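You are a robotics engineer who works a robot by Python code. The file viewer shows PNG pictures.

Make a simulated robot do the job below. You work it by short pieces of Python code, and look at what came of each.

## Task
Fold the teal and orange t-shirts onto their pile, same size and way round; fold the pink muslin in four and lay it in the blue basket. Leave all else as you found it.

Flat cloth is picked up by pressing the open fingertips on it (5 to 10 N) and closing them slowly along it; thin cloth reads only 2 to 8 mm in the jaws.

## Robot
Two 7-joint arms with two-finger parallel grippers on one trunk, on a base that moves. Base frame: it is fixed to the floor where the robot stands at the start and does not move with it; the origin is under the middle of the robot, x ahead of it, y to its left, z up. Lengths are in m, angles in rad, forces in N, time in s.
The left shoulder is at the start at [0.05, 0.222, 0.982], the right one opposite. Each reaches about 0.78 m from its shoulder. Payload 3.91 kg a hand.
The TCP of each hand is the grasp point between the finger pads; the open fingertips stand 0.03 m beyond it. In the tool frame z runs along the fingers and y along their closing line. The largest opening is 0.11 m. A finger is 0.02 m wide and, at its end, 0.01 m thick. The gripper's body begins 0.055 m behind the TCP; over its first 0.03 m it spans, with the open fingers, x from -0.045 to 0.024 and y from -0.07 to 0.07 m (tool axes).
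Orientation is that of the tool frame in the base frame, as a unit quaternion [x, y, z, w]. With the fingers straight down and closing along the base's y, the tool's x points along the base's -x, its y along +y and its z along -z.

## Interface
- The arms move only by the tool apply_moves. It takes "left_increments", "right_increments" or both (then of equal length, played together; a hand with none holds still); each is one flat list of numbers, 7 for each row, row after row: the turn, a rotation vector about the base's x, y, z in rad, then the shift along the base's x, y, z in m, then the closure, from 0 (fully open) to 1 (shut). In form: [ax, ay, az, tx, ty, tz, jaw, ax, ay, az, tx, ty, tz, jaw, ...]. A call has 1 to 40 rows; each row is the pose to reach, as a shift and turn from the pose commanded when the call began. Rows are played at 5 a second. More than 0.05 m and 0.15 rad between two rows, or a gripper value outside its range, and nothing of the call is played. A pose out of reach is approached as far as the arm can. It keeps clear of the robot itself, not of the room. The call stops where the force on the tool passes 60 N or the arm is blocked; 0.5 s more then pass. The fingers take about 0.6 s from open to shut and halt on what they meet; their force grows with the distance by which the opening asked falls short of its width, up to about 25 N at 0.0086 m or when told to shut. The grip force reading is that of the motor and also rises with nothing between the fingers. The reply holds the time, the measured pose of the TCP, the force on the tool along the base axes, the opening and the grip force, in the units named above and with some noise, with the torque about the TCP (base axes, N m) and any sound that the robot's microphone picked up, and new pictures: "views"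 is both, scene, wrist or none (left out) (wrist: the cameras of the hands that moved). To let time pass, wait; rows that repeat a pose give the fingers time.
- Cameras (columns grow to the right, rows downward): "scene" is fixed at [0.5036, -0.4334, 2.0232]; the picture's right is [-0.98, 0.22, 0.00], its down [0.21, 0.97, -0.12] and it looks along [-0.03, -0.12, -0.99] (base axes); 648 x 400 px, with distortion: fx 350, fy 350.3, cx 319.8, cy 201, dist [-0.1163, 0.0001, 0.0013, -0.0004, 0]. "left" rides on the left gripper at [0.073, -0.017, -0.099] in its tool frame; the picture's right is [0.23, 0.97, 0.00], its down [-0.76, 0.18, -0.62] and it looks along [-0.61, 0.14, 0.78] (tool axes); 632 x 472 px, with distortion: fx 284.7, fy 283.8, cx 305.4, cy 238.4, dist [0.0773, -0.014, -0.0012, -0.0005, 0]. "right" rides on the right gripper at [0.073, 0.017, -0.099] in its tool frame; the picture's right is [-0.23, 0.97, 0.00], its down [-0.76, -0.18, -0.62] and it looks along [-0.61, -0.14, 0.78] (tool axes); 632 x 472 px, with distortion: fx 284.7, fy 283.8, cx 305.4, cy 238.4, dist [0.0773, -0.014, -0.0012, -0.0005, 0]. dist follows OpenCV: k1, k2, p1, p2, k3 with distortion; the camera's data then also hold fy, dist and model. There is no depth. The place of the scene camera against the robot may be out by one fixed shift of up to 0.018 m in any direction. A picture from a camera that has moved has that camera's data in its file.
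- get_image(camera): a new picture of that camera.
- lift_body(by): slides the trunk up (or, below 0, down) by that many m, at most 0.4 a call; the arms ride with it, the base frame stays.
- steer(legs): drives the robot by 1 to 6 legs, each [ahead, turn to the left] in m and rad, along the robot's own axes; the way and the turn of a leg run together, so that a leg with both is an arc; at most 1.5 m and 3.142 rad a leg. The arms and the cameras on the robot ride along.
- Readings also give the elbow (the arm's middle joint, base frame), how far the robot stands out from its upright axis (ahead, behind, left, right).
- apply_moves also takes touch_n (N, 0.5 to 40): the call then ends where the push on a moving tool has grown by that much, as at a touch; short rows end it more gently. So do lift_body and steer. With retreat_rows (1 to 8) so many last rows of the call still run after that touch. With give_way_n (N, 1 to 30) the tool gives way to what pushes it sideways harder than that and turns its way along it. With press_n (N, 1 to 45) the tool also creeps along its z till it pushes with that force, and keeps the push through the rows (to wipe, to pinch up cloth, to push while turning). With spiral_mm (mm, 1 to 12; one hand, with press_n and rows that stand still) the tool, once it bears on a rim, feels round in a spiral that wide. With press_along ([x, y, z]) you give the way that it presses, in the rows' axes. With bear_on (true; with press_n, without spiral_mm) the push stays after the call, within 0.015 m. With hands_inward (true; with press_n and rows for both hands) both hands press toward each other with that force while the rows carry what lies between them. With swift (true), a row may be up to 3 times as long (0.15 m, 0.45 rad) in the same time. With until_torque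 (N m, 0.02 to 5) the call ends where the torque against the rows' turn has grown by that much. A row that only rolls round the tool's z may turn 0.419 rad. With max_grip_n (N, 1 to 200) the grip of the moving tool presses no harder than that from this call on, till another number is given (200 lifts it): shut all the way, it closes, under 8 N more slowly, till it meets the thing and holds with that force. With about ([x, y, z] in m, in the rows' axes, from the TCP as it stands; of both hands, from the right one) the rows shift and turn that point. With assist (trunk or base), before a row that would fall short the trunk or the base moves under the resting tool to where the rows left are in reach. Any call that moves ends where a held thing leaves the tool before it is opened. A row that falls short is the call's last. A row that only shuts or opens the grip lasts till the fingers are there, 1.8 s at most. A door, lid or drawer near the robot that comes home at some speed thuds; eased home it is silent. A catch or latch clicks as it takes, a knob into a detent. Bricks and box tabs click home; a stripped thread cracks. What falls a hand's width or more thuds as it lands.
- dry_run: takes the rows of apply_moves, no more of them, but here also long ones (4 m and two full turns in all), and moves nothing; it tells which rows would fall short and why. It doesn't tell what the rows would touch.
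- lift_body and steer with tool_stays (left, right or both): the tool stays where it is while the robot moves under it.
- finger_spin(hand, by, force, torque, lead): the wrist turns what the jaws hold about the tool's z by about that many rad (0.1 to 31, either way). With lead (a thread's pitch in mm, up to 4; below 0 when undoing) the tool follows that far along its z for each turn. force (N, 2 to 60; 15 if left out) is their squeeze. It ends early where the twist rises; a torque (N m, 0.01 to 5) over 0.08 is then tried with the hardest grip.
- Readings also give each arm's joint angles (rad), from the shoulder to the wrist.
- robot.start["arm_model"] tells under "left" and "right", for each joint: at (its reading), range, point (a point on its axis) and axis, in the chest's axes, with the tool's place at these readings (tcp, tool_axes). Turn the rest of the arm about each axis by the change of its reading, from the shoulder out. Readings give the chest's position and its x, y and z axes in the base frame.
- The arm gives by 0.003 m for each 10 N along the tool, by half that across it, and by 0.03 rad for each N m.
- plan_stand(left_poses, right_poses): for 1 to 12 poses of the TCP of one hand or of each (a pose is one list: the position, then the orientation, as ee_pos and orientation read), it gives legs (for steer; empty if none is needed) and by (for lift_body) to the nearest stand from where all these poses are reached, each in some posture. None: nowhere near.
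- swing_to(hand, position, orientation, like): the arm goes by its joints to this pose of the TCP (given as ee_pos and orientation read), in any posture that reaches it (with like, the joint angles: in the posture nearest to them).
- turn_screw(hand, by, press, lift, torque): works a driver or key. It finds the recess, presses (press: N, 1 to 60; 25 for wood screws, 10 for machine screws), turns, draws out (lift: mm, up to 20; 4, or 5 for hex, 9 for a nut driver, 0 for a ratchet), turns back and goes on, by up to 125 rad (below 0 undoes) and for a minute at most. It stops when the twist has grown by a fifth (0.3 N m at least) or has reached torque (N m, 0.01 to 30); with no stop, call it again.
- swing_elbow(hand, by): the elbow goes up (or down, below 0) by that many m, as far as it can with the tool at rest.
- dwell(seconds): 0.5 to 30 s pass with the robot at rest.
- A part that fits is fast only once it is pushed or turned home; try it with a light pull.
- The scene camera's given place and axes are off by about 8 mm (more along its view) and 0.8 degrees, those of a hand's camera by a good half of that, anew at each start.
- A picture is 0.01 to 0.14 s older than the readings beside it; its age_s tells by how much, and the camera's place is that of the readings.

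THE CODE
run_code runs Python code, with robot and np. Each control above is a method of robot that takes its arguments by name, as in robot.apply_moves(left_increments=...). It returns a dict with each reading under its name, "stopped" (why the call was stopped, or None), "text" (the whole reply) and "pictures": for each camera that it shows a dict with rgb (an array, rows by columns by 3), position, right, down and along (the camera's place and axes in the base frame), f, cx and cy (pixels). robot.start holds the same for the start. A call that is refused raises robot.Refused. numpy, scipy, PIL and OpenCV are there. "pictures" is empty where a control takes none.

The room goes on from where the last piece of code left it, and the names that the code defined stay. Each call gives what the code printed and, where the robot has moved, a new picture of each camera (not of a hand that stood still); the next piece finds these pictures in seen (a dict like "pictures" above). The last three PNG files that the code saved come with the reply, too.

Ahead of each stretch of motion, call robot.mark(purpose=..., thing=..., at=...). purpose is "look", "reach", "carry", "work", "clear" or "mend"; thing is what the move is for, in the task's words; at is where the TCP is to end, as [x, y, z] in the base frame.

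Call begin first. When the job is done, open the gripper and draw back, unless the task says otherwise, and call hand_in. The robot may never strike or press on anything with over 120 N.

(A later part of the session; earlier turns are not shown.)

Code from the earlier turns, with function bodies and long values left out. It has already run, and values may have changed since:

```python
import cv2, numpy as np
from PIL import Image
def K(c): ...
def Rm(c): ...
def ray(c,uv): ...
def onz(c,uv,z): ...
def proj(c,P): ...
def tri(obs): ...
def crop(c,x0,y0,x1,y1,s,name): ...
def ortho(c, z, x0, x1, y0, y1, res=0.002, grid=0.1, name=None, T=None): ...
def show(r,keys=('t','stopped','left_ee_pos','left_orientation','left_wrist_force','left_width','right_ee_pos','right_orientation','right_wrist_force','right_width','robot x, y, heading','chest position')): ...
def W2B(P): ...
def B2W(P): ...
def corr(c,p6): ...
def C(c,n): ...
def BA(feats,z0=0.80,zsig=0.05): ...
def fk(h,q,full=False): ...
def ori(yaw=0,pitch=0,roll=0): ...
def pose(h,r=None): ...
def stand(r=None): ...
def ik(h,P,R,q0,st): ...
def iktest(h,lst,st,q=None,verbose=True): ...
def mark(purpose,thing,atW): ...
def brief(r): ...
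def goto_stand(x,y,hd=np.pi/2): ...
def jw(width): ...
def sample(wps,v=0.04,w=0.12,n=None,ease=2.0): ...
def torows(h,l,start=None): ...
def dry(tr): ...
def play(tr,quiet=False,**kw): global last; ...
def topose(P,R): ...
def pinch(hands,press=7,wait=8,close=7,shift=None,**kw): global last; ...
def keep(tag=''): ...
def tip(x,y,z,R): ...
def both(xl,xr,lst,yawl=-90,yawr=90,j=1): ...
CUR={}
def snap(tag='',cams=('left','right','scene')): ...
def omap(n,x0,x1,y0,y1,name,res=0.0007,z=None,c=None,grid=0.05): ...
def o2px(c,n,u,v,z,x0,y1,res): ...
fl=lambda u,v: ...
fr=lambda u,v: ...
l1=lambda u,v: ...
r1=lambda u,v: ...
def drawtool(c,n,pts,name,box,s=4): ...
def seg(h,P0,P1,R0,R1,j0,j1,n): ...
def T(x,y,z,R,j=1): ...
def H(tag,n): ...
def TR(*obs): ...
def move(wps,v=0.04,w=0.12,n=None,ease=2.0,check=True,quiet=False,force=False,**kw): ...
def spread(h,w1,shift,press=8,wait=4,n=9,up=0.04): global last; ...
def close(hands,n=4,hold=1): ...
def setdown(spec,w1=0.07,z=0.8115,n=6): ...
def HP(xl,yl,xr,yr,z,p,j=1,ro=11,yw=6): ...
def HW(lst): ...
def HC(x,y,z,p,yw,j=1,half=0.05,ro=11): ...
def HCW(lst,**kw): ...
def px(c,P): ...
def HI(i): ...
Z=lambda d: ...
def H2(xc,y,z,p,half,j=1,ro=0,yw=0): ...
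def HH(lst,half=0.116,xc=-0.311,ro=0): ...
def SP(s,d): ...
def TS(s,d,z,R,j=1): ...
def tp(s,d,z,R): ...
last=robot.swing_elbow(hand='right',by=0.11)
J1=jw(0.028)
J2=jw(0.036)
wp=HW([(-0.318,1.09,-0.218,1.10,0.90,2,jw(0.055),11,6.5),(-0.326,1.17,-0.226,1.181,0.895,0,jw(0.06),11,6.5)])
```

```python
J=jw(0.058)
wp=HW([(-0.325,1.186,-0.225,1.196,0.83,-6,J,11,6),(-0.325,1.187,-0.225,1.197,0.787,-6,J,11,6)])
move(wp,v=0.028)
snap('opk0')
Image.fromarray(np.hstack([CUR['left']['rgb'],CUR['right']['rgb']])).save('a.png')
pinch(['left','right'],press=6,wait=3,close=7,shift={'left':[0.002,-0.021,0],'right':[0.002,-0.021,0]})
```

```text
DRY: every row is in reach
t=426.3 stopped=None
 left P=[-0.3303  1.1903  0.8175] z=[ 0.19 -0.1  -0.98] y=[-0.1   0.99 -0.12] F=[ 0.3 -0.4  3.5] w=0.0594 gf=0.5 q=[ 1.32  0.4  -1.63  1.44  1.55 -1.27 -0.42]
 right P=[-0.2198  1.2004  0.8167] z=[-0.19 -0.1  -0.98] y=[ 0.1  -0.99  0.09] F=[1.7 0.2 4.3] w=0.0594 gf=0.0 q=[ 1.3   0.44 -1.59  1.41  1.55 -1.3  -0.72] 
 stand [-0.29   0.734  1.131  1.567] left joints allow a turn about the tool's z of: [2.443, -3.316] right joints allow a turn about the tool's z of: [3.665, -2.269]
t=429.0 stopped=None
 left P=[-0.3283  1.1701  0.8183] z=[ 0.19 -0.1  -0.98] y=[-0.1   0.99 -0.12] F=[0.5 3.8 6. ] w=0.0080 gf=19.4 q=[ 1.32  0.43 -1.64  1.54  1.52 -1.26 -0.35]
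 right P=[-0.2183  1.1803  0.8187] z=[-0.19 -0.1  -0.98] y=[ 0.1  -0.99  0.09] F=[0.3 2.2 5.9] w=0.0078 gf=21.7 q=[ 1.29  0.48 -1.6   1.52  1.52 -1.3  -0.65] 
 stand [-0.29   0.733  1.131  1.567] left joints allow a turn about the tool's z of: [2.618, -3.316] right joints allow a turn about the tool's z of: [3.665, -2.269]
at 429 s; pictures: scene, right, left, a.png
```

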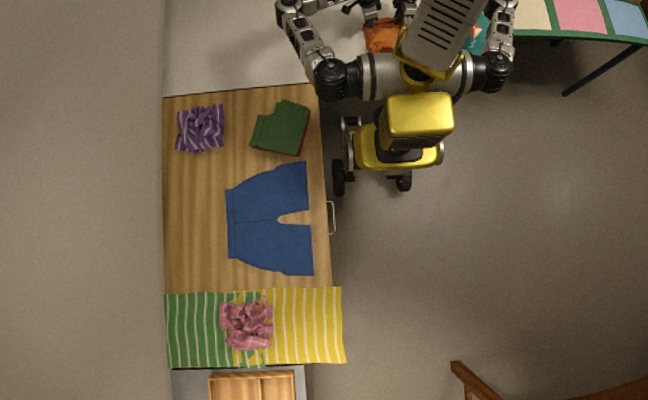

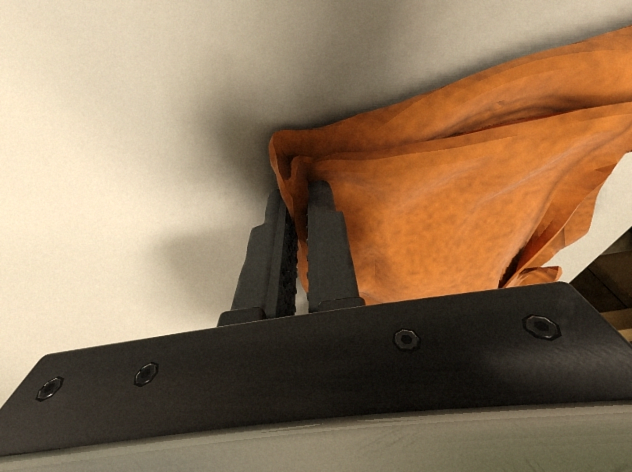

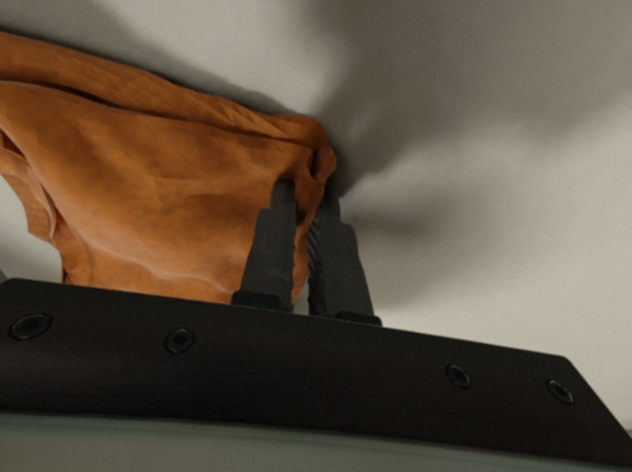

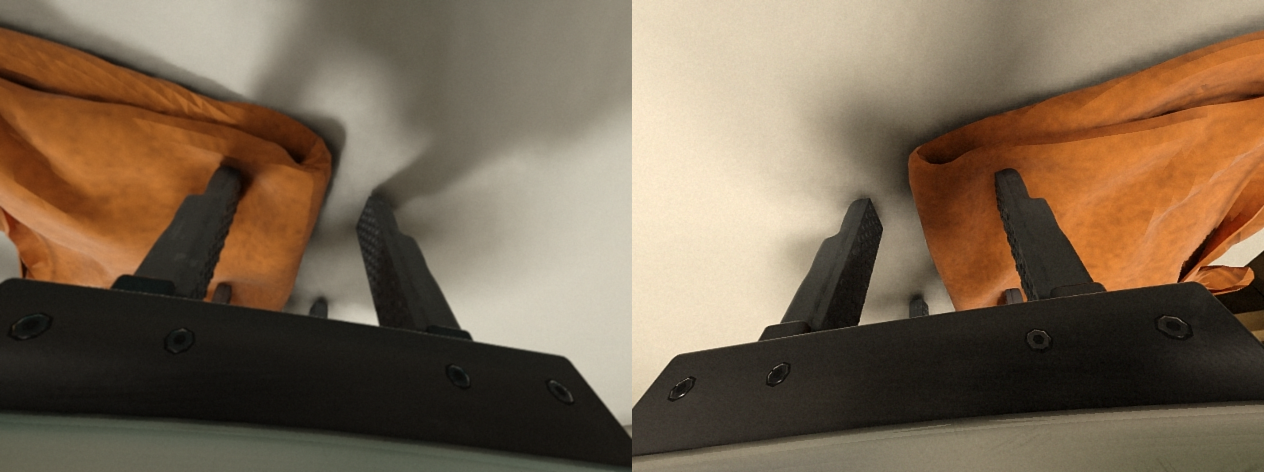

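```python
mark('carry','orange t-shirt',[0.036,0.985,0.91])
wp=HCW([(-0.273,1.165,0.84,-6,5.8),(-0.269,1.13,0.915,-3,6),(-0.262,1.125,0.99,5,6),(-0.25,1.16,1.085,20,6)])
move(wp,v=0.03)
snap('opk1')
last=robot.steer(legs=[[0,float(np.radians(65)-stand()[3])]]); brief(last)
wp=HCW([(-0.02,1.17,1.088,20,-8),(0.037,1.208,1.08,18,0)])
move(wp,v=0.035)
snap('opk2')
omap('left',-0.12,0.2,0.93,1.3,'b.png',0.0005,z=0.868)
omap('right',-0.12,0.2,0.93,1.3,'c.png',0.0005,z=0.868)
```

```text
DRY: every row is in reach
t=432.0 stopped=None
 left P=[-0.3045  1.143   1.1106] z=[ 0.15  0.35 -0.92] y=[-0.1   0.94  0.34] F=[-1.1 -1.6 -0.5] w=0.0076 gf=17.8 q=[ 1.88  0.42 -1.38  1.9   1.6  -1.6   0.01]
 right P=[-0.1932  1.1543  1.1101] z=[-0.22  0.32 -0.92] y=[ 0.1  -0.93 -0.34] F=[ 1.  -0.1  1.2] w=0.0073 gf=21.0 q=[ 1.8   0.69 -1.3   1.96  1.65 -1.58 -0.41] 
 stand [-0.29   0.734  1.131  1.567] left joints allow a turn about the tool's z of: [2.967, -2.967] right joints allow a turn about the tool's z of: [3.316, -2.443]
t=433.8 stopped=None
 left P=[-0.1297  1.11    1.11  ] z=[ 0.29  0.25 -0.92] y=[0.31 0.89 0.34] F=[-0.5 -1.  -0.5] w=0.0076 gf=18.1 q=[ 1.88  0.43 -1.38  1.9   1.6  -1.6   0.01]
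 right P=[-0.0231  1.0736  1.1103] z=[-0.07  0.38 -0.92] y=[-0.3  -0.89 -0.34] F=[ 1.2 -0.6  1.7] w=0.0073 gf=20.8 q=[ 1.8   0.69 -1.3   1.96  1.65 -1.58 -0.42] 
 stand [-0.29   0.734  1.131  1.126] 
DRY: every row is in reach
t=435.7 stopped=None
 left P=[-0.0186  1.1987  1.1078] z=[ 0.19  0.3  -0.93] y=[0.   0.95 0.31] F=[-0.9 -0.9 -0.1] w=0.0076 gf=18.3 q=[ 1.86  0.03 -1.46  1.14  1.48 -1.6  -0.05]
 right P=[0.0931 1.1983 1.1078] z=[-0.19  0.31 -0.93] y=[-0.01 -0.95 -0.31] F=[ 0.5 -0.7  1.9] w=0.0073 gf=20.6 q=[ 1.74  0.48 -1.31  1.09  1.68 -1.6  -1.39] 
 stand [-0.29   0.734  1.131  1.126] left joints allow a turn about the tool's z of: [2.967, -2.967] right joints allow a turn about the tool's z of: [4.363, -1.571]
at 436 s; pictures: scene, right, left, b.png, c.png
```

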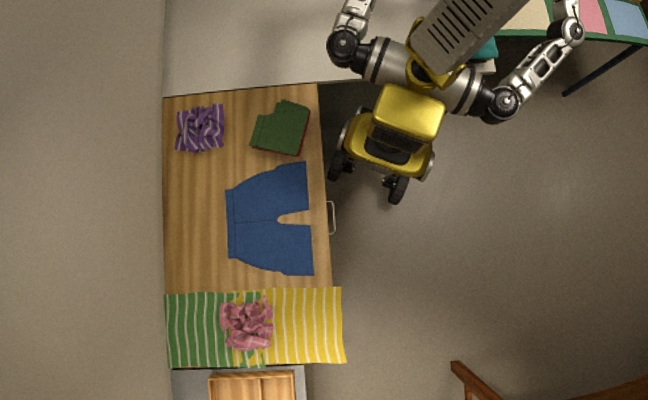

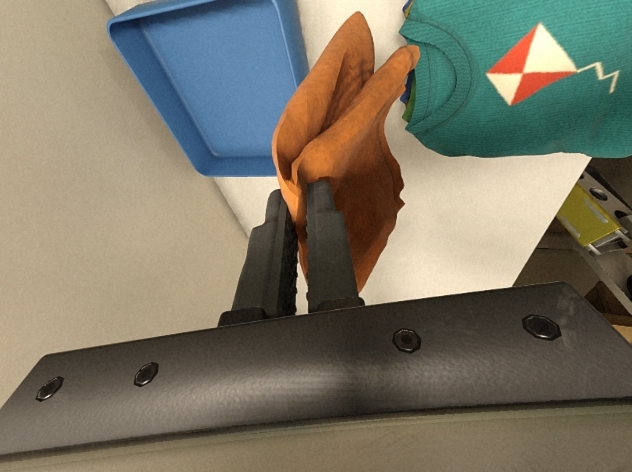

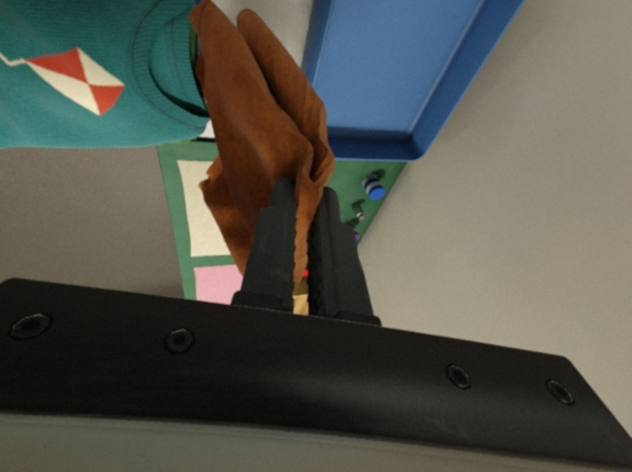

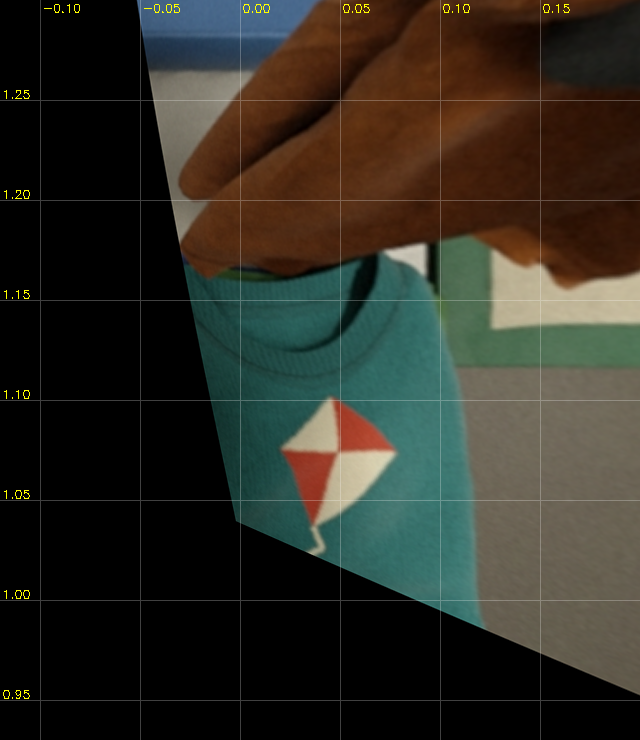

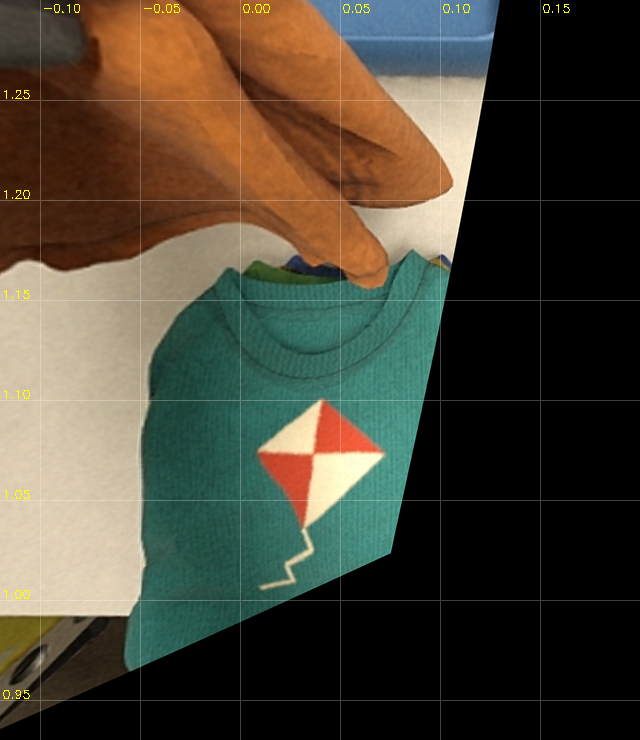

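```python
wp=HCW([(0.037,1.188,1.04,17,0),(0.037,1.135,0.998,20,0),(0.036,1.075,0.953,26,0),(0.036,1.03,0.915,30,0),(0.036,1.002,0.886,30,0)])
move(wp,v=0.02)
snap('opk3')
omap('left',-0.12,0.2,0.93,1.3,'b.png',0.0005,z=0.895)
omap('right',-0.12,0.2,0.93,1.3,'c.png',0.0005,z=0.895)
```

```text
DRY: every row is in reach
t=441.1 stopped=None
 left P=[-0.0197  0.9873  0.9111] z=[ 0.19  0.49 -0.85] y=[-0.    0.86  0.5 ] F=[-0.9  0.1  1.1] w=0.0076 gf=18.6 q=[ 1.64 -0.27 -1.81  1.7   1.11 -1.58  0.85]
 right P=[0.0912 0.9871 0.9115] z=[-0.19  0.49 -0.85] y=[ 0.01 -0.87 -0.5 ] F=[0.8 0.3 2. ] w=0.0073 gf=20.5 q=[ 1.19  1.37 -1.39  2.23  1.37 -0.92 -1.21] 
 stand [-0.29   0.734  1.131  1.126] left joints allow a turn about the tool's z of: [3.84, -2.443] right joints allow a turn about the tool's z of: [4.189, -1.745]
at 441 s; pictures: scene, right, left, b.png, c.png
```

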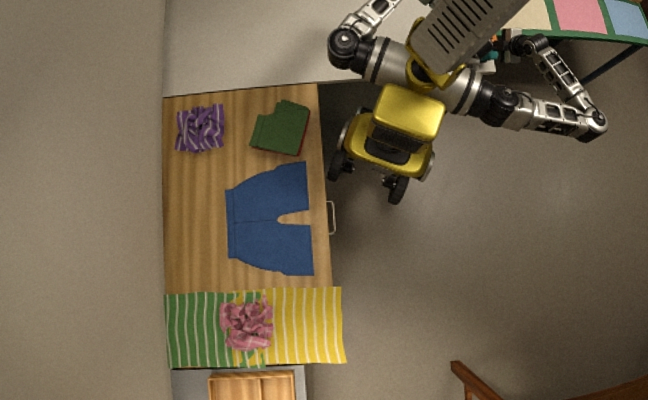

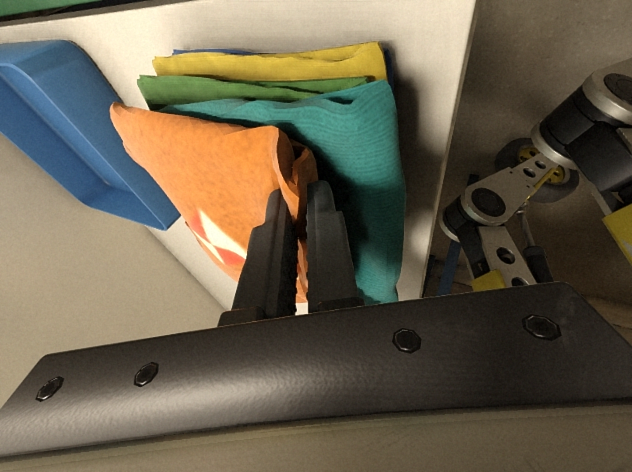

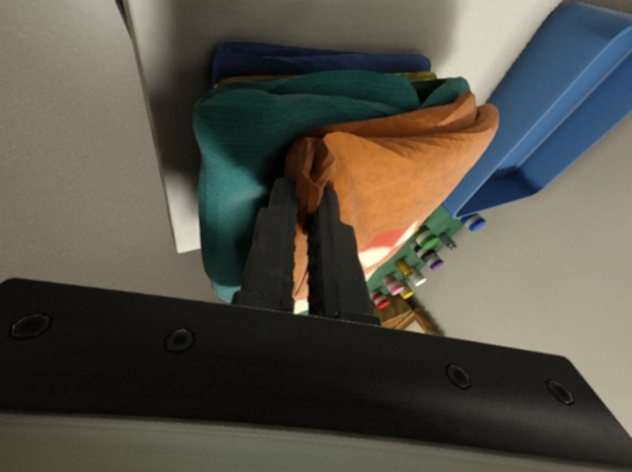

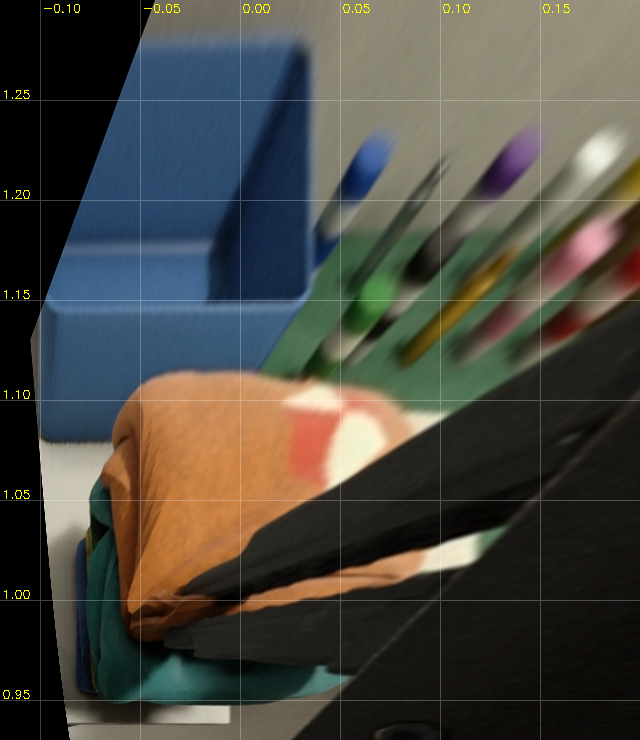

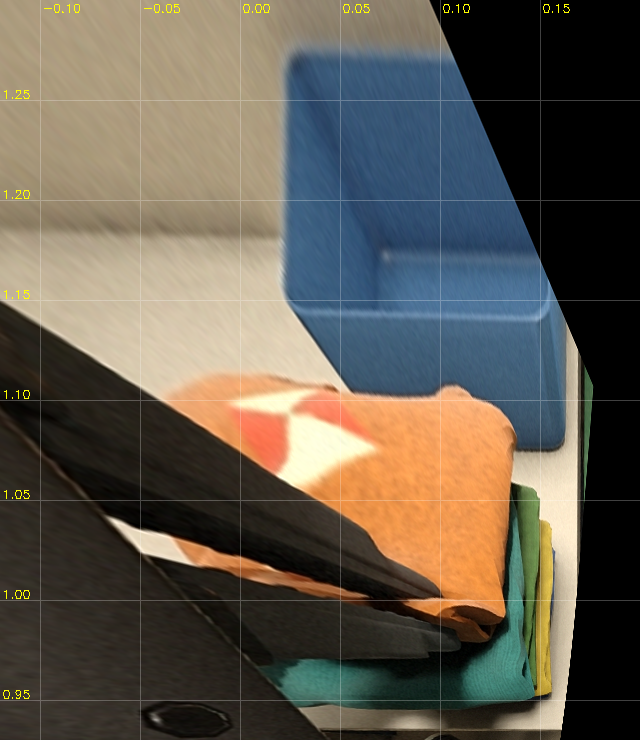

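```python
J1=jw(0.03)
wp=HCW([(0.036,0.996,0.879,30,0,1),(0.036,0.991,0.880,30,0,J1),(0.036,0.978,0.905,26,0,J1)])
move(wp,v=0.012,ease=1)
mark('clear','orange t-shirt',[0.0,1.05,1.04])
wp=HCW([(0.033,0.987,0.95,18,0,J1),(0.02,1.05,1.01,8,0,jw(0.05))])
move(wp,v=0.03,ease=1.5)
snap('orange_done')
omap('left',-0.12,0.2,0.93,1.25,'b.png',0.0005,z=0.885)
omap('right',-0.12,0.2,0.93,1.25,'c.png',0.0005,z=0.885)
```

```text
DRY: every row is in reach
t=442.7 stopped=None
 left P=[-0.0197  0.9656  0.9325] z=[ 0.19  0.43 -0.88] y=[0.   0.9  0.44] F=[-0.6 -0.8 -0.1] w=0.0300 gf=0.1 q=[ 1.66 -0.28 -1.73  1.71  1.2  -1.6   0.84]
 right P=[0.092  0.9652 0.932 ] z=[-0.19  0.43 -0.88] y=[ 0.   -0.9  -0.44] F=[ 1.6  0.  -0.6] w=0.0302 gf=0.0 q=[ 1.24  1.42 -1.34  2.27  1.48 -1.03 -1.23] 
 stand [-0.29   0.734  1.131  1.126] left joints allow a turn about the tool's z of: [3.84, -2.443] right joints allow a turn about the tool's z of: [4.189, -1.745]
DRY: every row is in reach
t=444.7 stopped=None
 left P=[-0.0353  1.0454  1.0391] z=[ 0.19  0.14 -0.97] y=[-0.    0.99  0.14] F=[-0.5 -1.6  0.1] w=0.0510 gf=0.0 q=[ 1.71  0.03 -1.4   1.62  1.5  -1.63  0.46]
 right P=[0.0765 1.0463 1.0394] z=[-0.2   0.14 -0.97] y=[-0.   -0.99 -0.14] F=[ 1.1 -0.5  1.3] w=0.0508 gf=0.0 q=[ 1.58  0.9  -1.28  1.8   1.77 -1.65 -1.1 ] 
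 stand [-0.29   0.734  1.13   1.126] left joints allow a turn about the tool's z of: [3.316, -2.618] right joints allow a turn about the tool's z of: [4.189, -1.92]
at 445 s; pictures: scene, right, left, b.png, c.png
```

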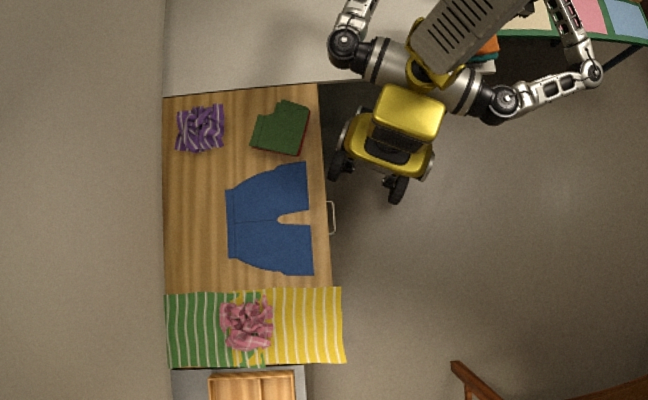

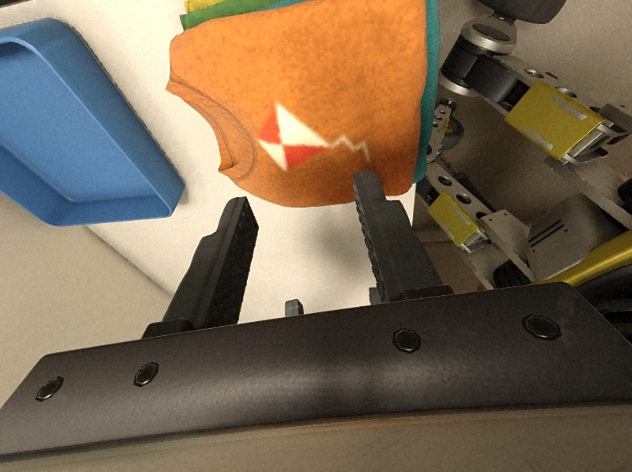

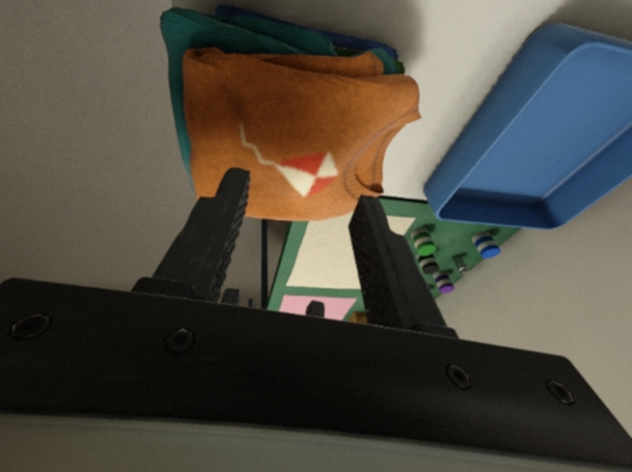

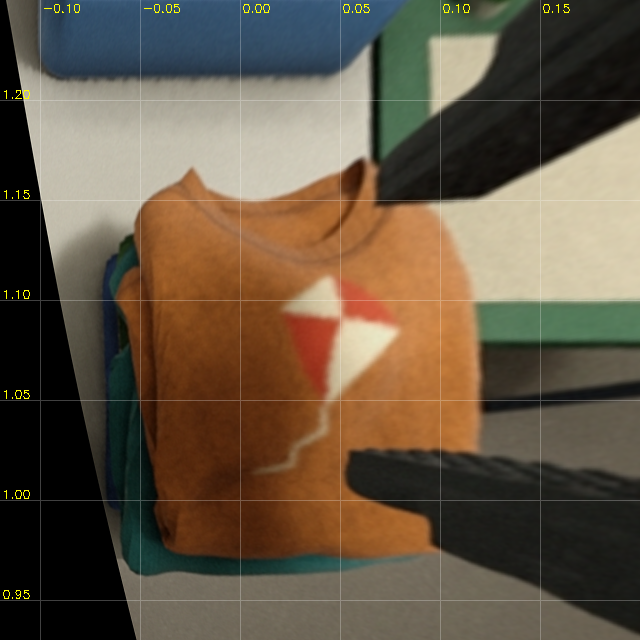

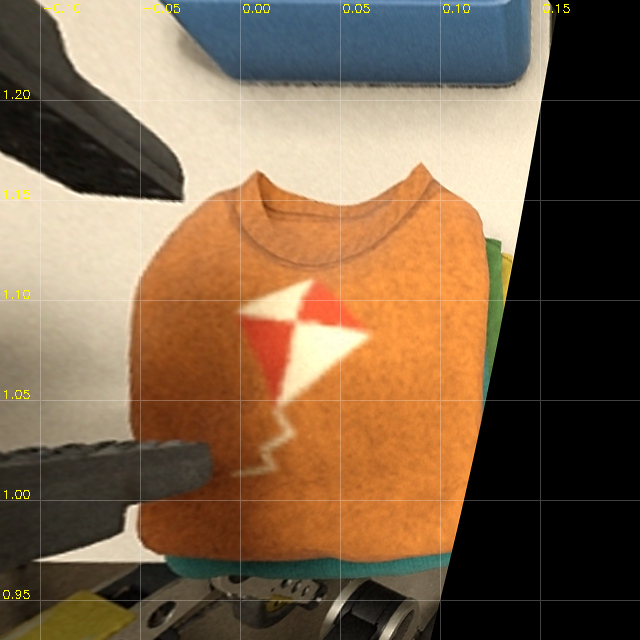

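```python
omap('scene',-1.05,-0.68,-0.08,0.27,'a.png',0.0004,z=0.81)
omap('scene',-1.0,0.7,-0.9,1.0,'b.png',0.002,z=0.001,grid=0.1)
omap('scene',-1.2,0.3,-0.3,1.1,'c.png',0.0015,z=0.785,grid=0.1)
```

```text
at 445 s; pictures: a.png, b.png, c.png
```

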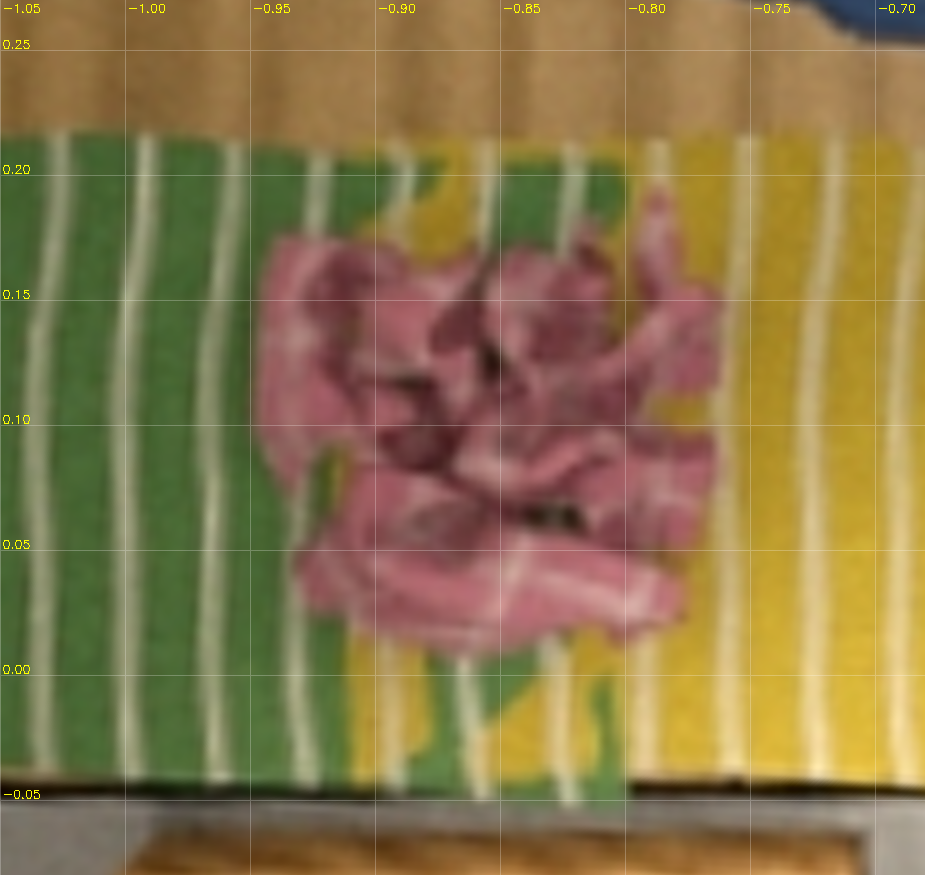

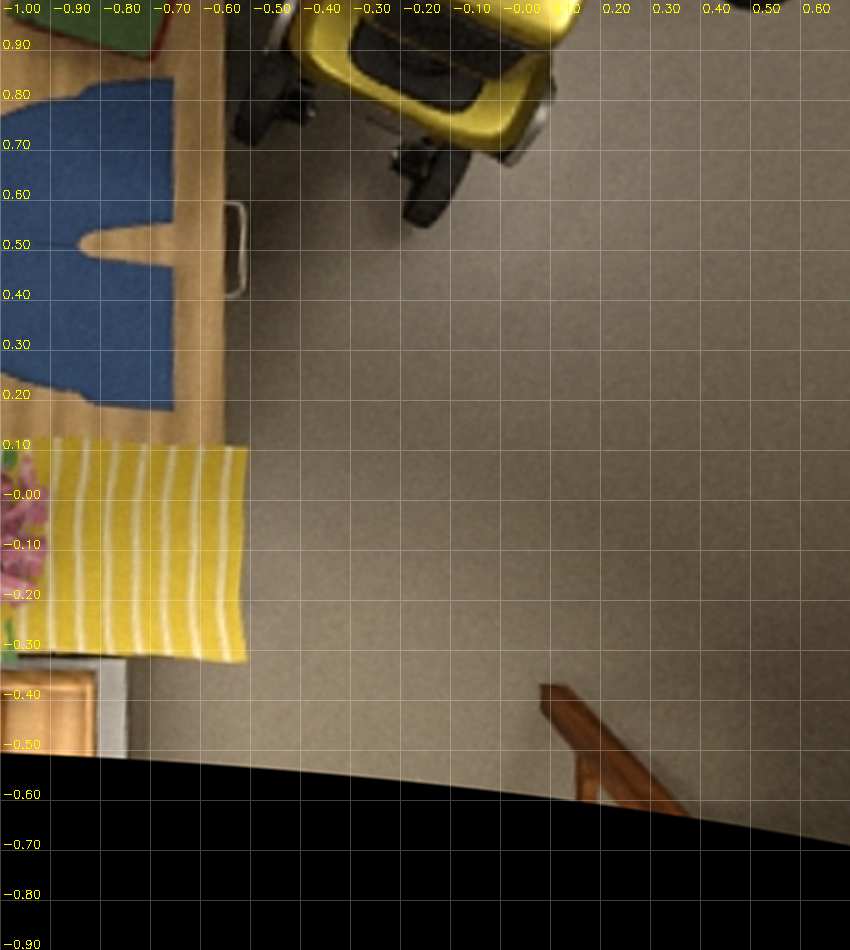

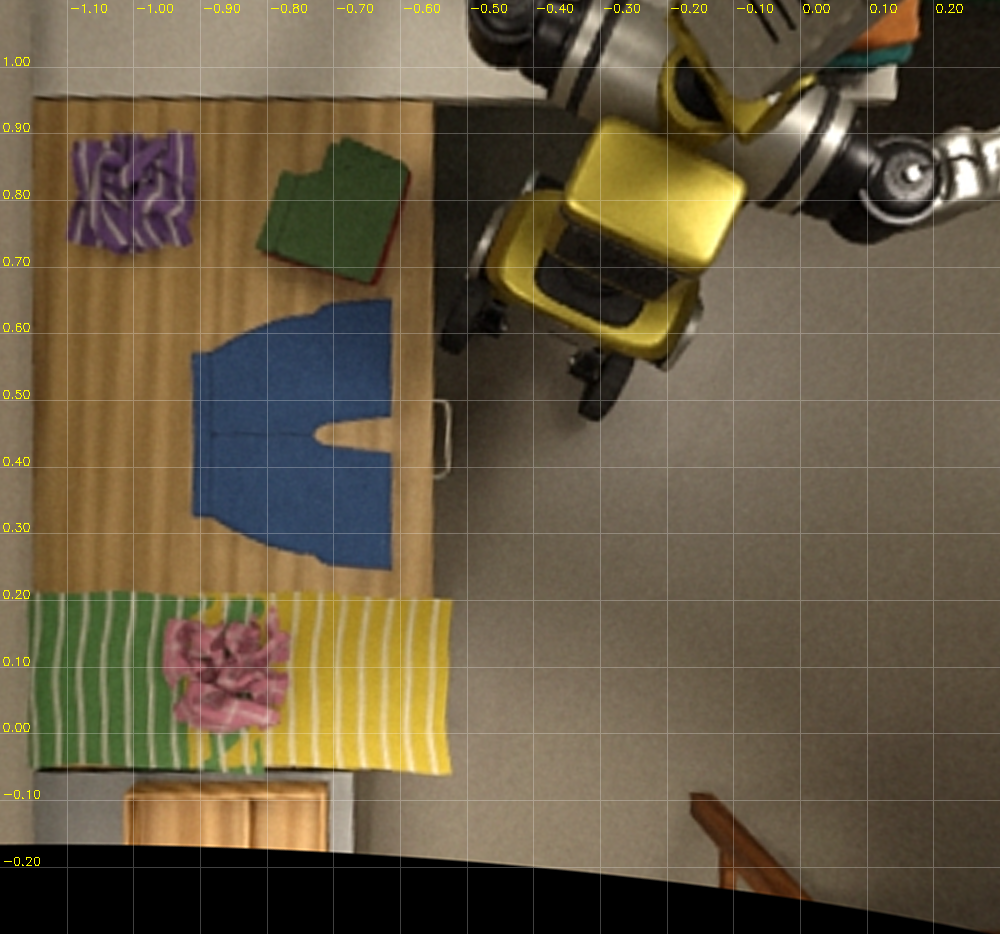

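```python
mark('reach','pink muslin',[-0.82,0.13,0.86])
last=robot.steer(legs=[[0,float(np.radians(100)-stand()[3])],[-0.72,0]]); brief(last)
st=stand()
for yaw in (60,100,20):
    print(yaw); iktest('left',[(np.array([-0.35,0.40,1.03]),ori(-30,0,0)),(np.array([-0.62,0.32,1.02]),ori(20,0,0)),(np.array([-0.80,0.12,0.98]),ori(yaw,0,0))],st)
```

```text
t=450.4 stopped=None
 left P=[-0.1419  0.4232  1.0388] z=[ 0.07  0.22 -0.97] y=[-0.57  0.81  0.14] F=[0.8 0.2 0.1] w=0.0510 gf=0.0 q=[ 1.71  0.03 -1.4   1.62  1.5  -1.63  0.46]
 right P=[-0.0515  0.4885  1.0388] z=[-0.24 -0.   -0.97] y=[ 0.57 -0.81 -0.14] F=[0.9 0.2 1.6] w=0.0508 gf=0.1 q=[ 1.58  0.9  -1.28  1.8   1.77 -1.65 -1.1 ] 
 stand [-0.17   0.022  1.13   1.732] 
60
left [-0.35  0.4   1.03] q [ 1.66  0.63 -1.38  1.88  1.72 -1.78  0.59] err 0.000 0.00 elbow [-0.59  0.26  1.16]
left [-0.62  0.32  1.02] q [ 1.64  1.42 -1.37  1.91  1.67 -1.82  0.69] err 0.000 0.00 elbow [-0.69  0.05  1.14]
left [-0.8   0.12  0.98] q [ 1.61  2.04 -1.46  1.72  1.58 -1.71  0.56] err 0.000 0.00 elbow [-0.65 -0.12  1.13]
100
left [-0.35  0.4   1.03] q [ 1.66  0.63 -1.38  1.88  1.72 -1.78  0.59] err 0.000 0.00 elbow [-0.59  0.26  1.16]
left [-0.62  0.32  1.02] q [ 1.64  1.42 -1.37  1.91  1.67 -1.82  0.69] err 0.000 0.00 elbow [-0.69  0.05  1.14]
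left [-0.8   0.12  0.98] q [ 1.6   2.04 -1.46  1.72  1.58 -1.71  1.26] err 0.000 0.00 elbow [-0.65 -0.12  1.13]
20
left [-0.35  0.4   1.03] q [ 1.66  0.63 -1.38  1.88  1.72 -1.78  0.59] err 0.000 0.00 elbow [-0.59  0.26  1.16]
left [-0.62  0.32  1.02] q [ 1.64  1.42 -1.37  1.91  1.67 -1.82  0.69] err 0.000 0.00 elbow [-0.69  0.05  1.14]
left [-0.8   0.12  0.98] q [ 1.61  2.04 -1.46  1.72  1.57 -1.72 -0.13] err 0.000 0.00 elbow [-0.65 -0.12  1.13]
at 450 s; pictures: scene, right, left
```

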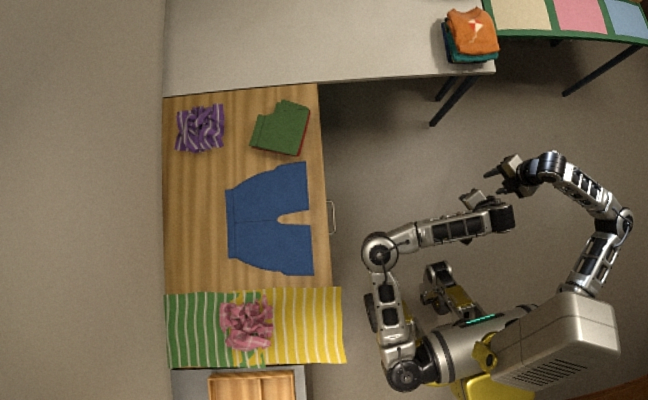

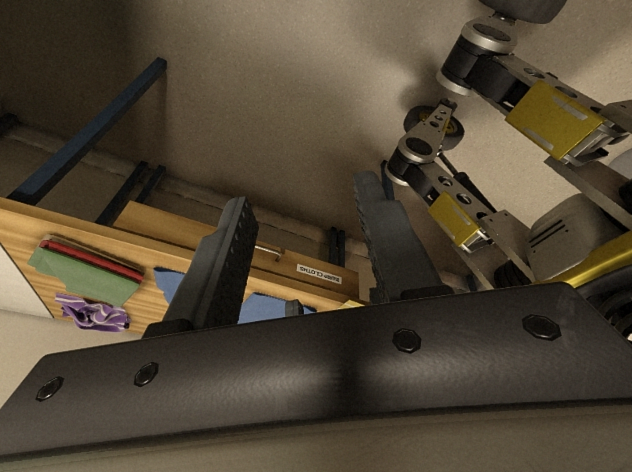

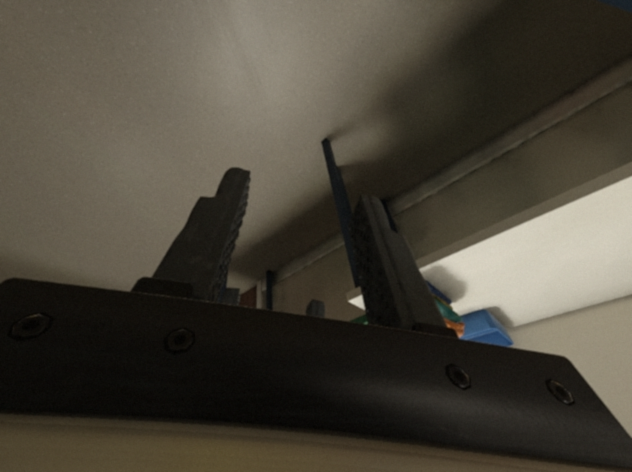

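```python
wp={'left':[T(-0.40,0.42,1.0,ori(-10,4,-4),jw(0.07)),T(-0.66,0.29,0.98,ori(45,0,0),jw(0.09)),T(-0.80,0.11,0.94,ori(85,0,0),jw(0.10))]}
move(wp,v=0.045,w=0.135)
snap('mu0')
crop(CUR['left'],130,0,500,300,3.5,'a.png')
omap('left',-1.0,-0.72,-0.04,0.24,'b.png',0.0003,z=0.81)
```

```text
DRY: every row is in reach
t=455.0 stopped=None
 left P=[-0.8     0.1091  0.97  ] z=[ 0.  0. -1.] y=[-0.09 -1.   -0.  ] F=[0.2 1.  0.4] w=0.0991 gf=0.1 q=[ 1.53  2.06 -1.46  1.72  1.6  -1.65  0.98]
 right P=[-0.0515  0.4879  1.039 ] z=[-0.24 -0.   -0.97] y=[ 0.57 -0.81 -0.14] F=[0.4 0.3 1.4] w=0.0508 gf=0.0 q=[ 1.58  0.9  -1.28  1.8   1.77 -1.65 -1.1 ] 
 stand [-0.17   0.021  1.13   1.732] left joints allow a turn about the tool's z of: [3.84, -1.92]
at 455 s; pictures: scene, left, a.png, b.png
```

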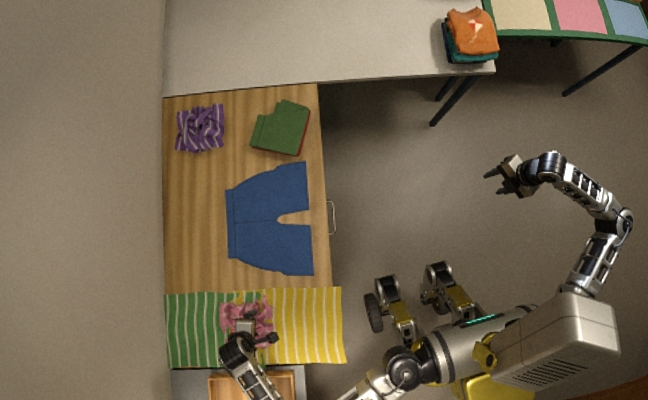

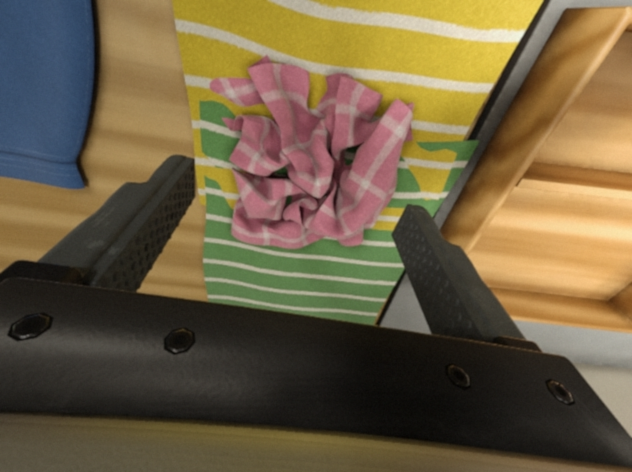

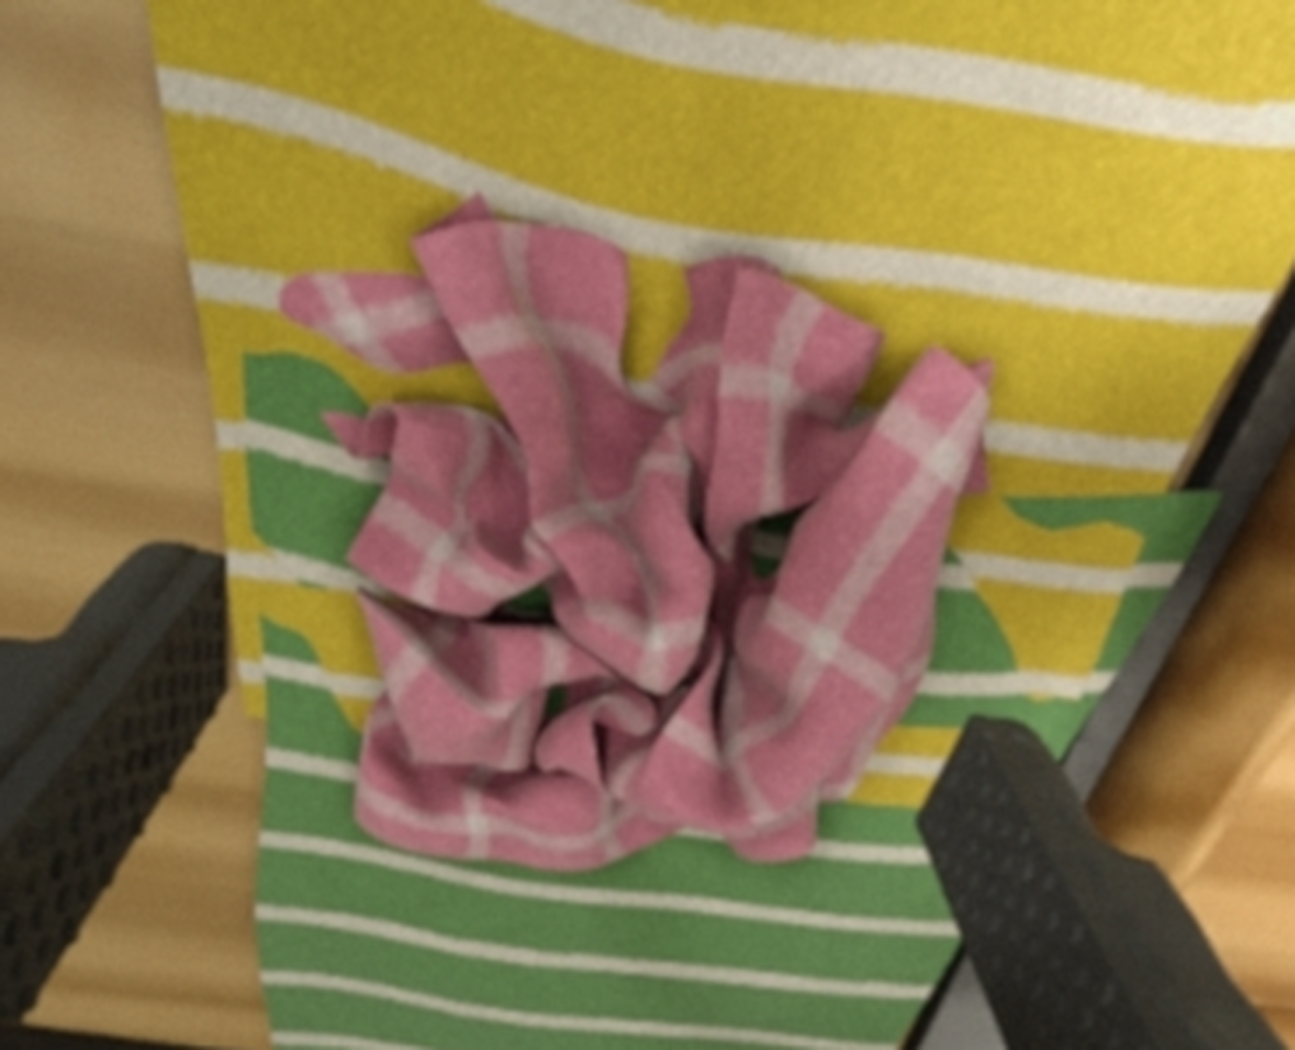

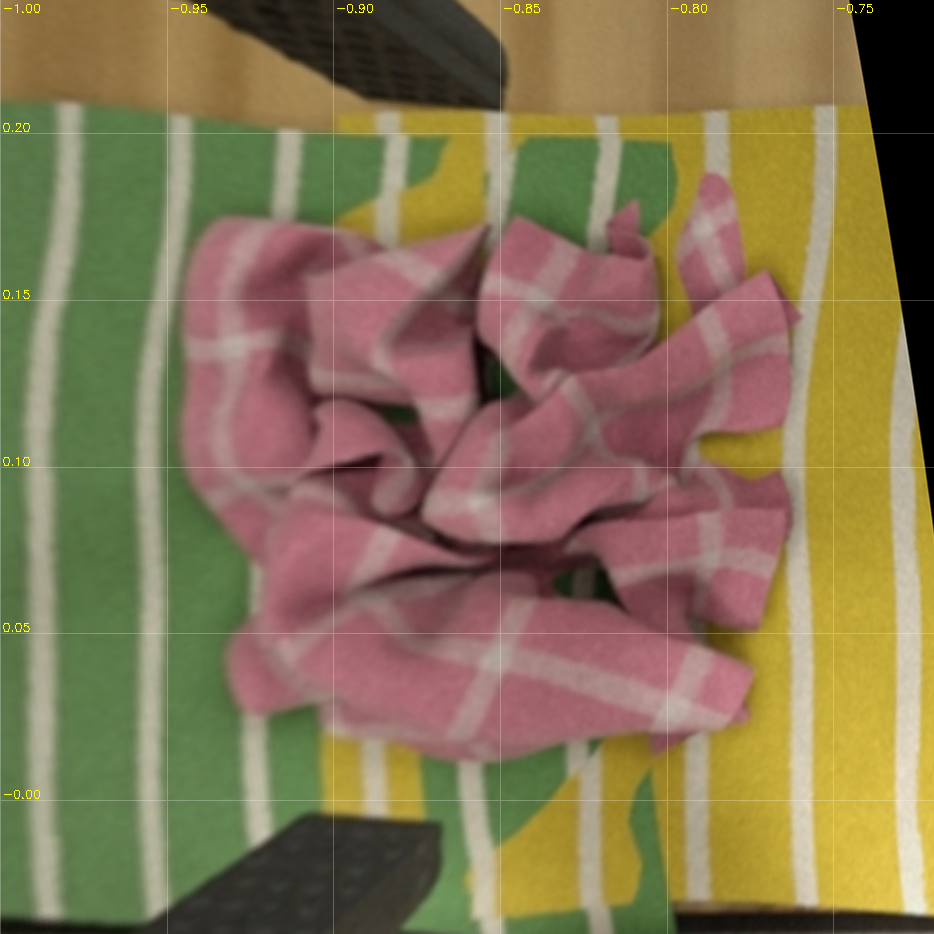

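```python
move({'left':[T(-0.788,0.036,0.865,ori(80,0,0),jw(0.06))]},v=0.035)
snap('mu1')
crop(CUR['left'],130,0,500,300,3.5,'a.png')
omap('left',-0.92,-0.74,-0.04,0.14,'b.png',0.0002,z=0.81)
```

```text
DRY: every row is in reach
t=456.8 stopped=None
 left P=[-0.7876  0.036   0.8948] z=[-0.  0. -1.] y=[-0.17 -0.98  0.  ] F=[0.1 1.3 2.1] w=0.0592 gf=0.1 q=[ 1.55  2.28 -1.72  1.81  1.54 -1.41  0.77]
 right P=[-0.0515  0.4879  1.0389] z=[-0.24 -0.   -0.97] y=[ 0.57 -0.81 -0.14] F=[0.3 0.4 1.3] w=0.0508 gf=0.0 q=[ 1.58  0.9  -1.28  1.8   1.77 -1.65 -1.1 ] 
 stand [-0.17   0.021  1.13   1.732] left joints allow a turn about the tool's z of: [3.665, -2.269]
at 457 s; pictures: scene, left, a.png, b.png
```

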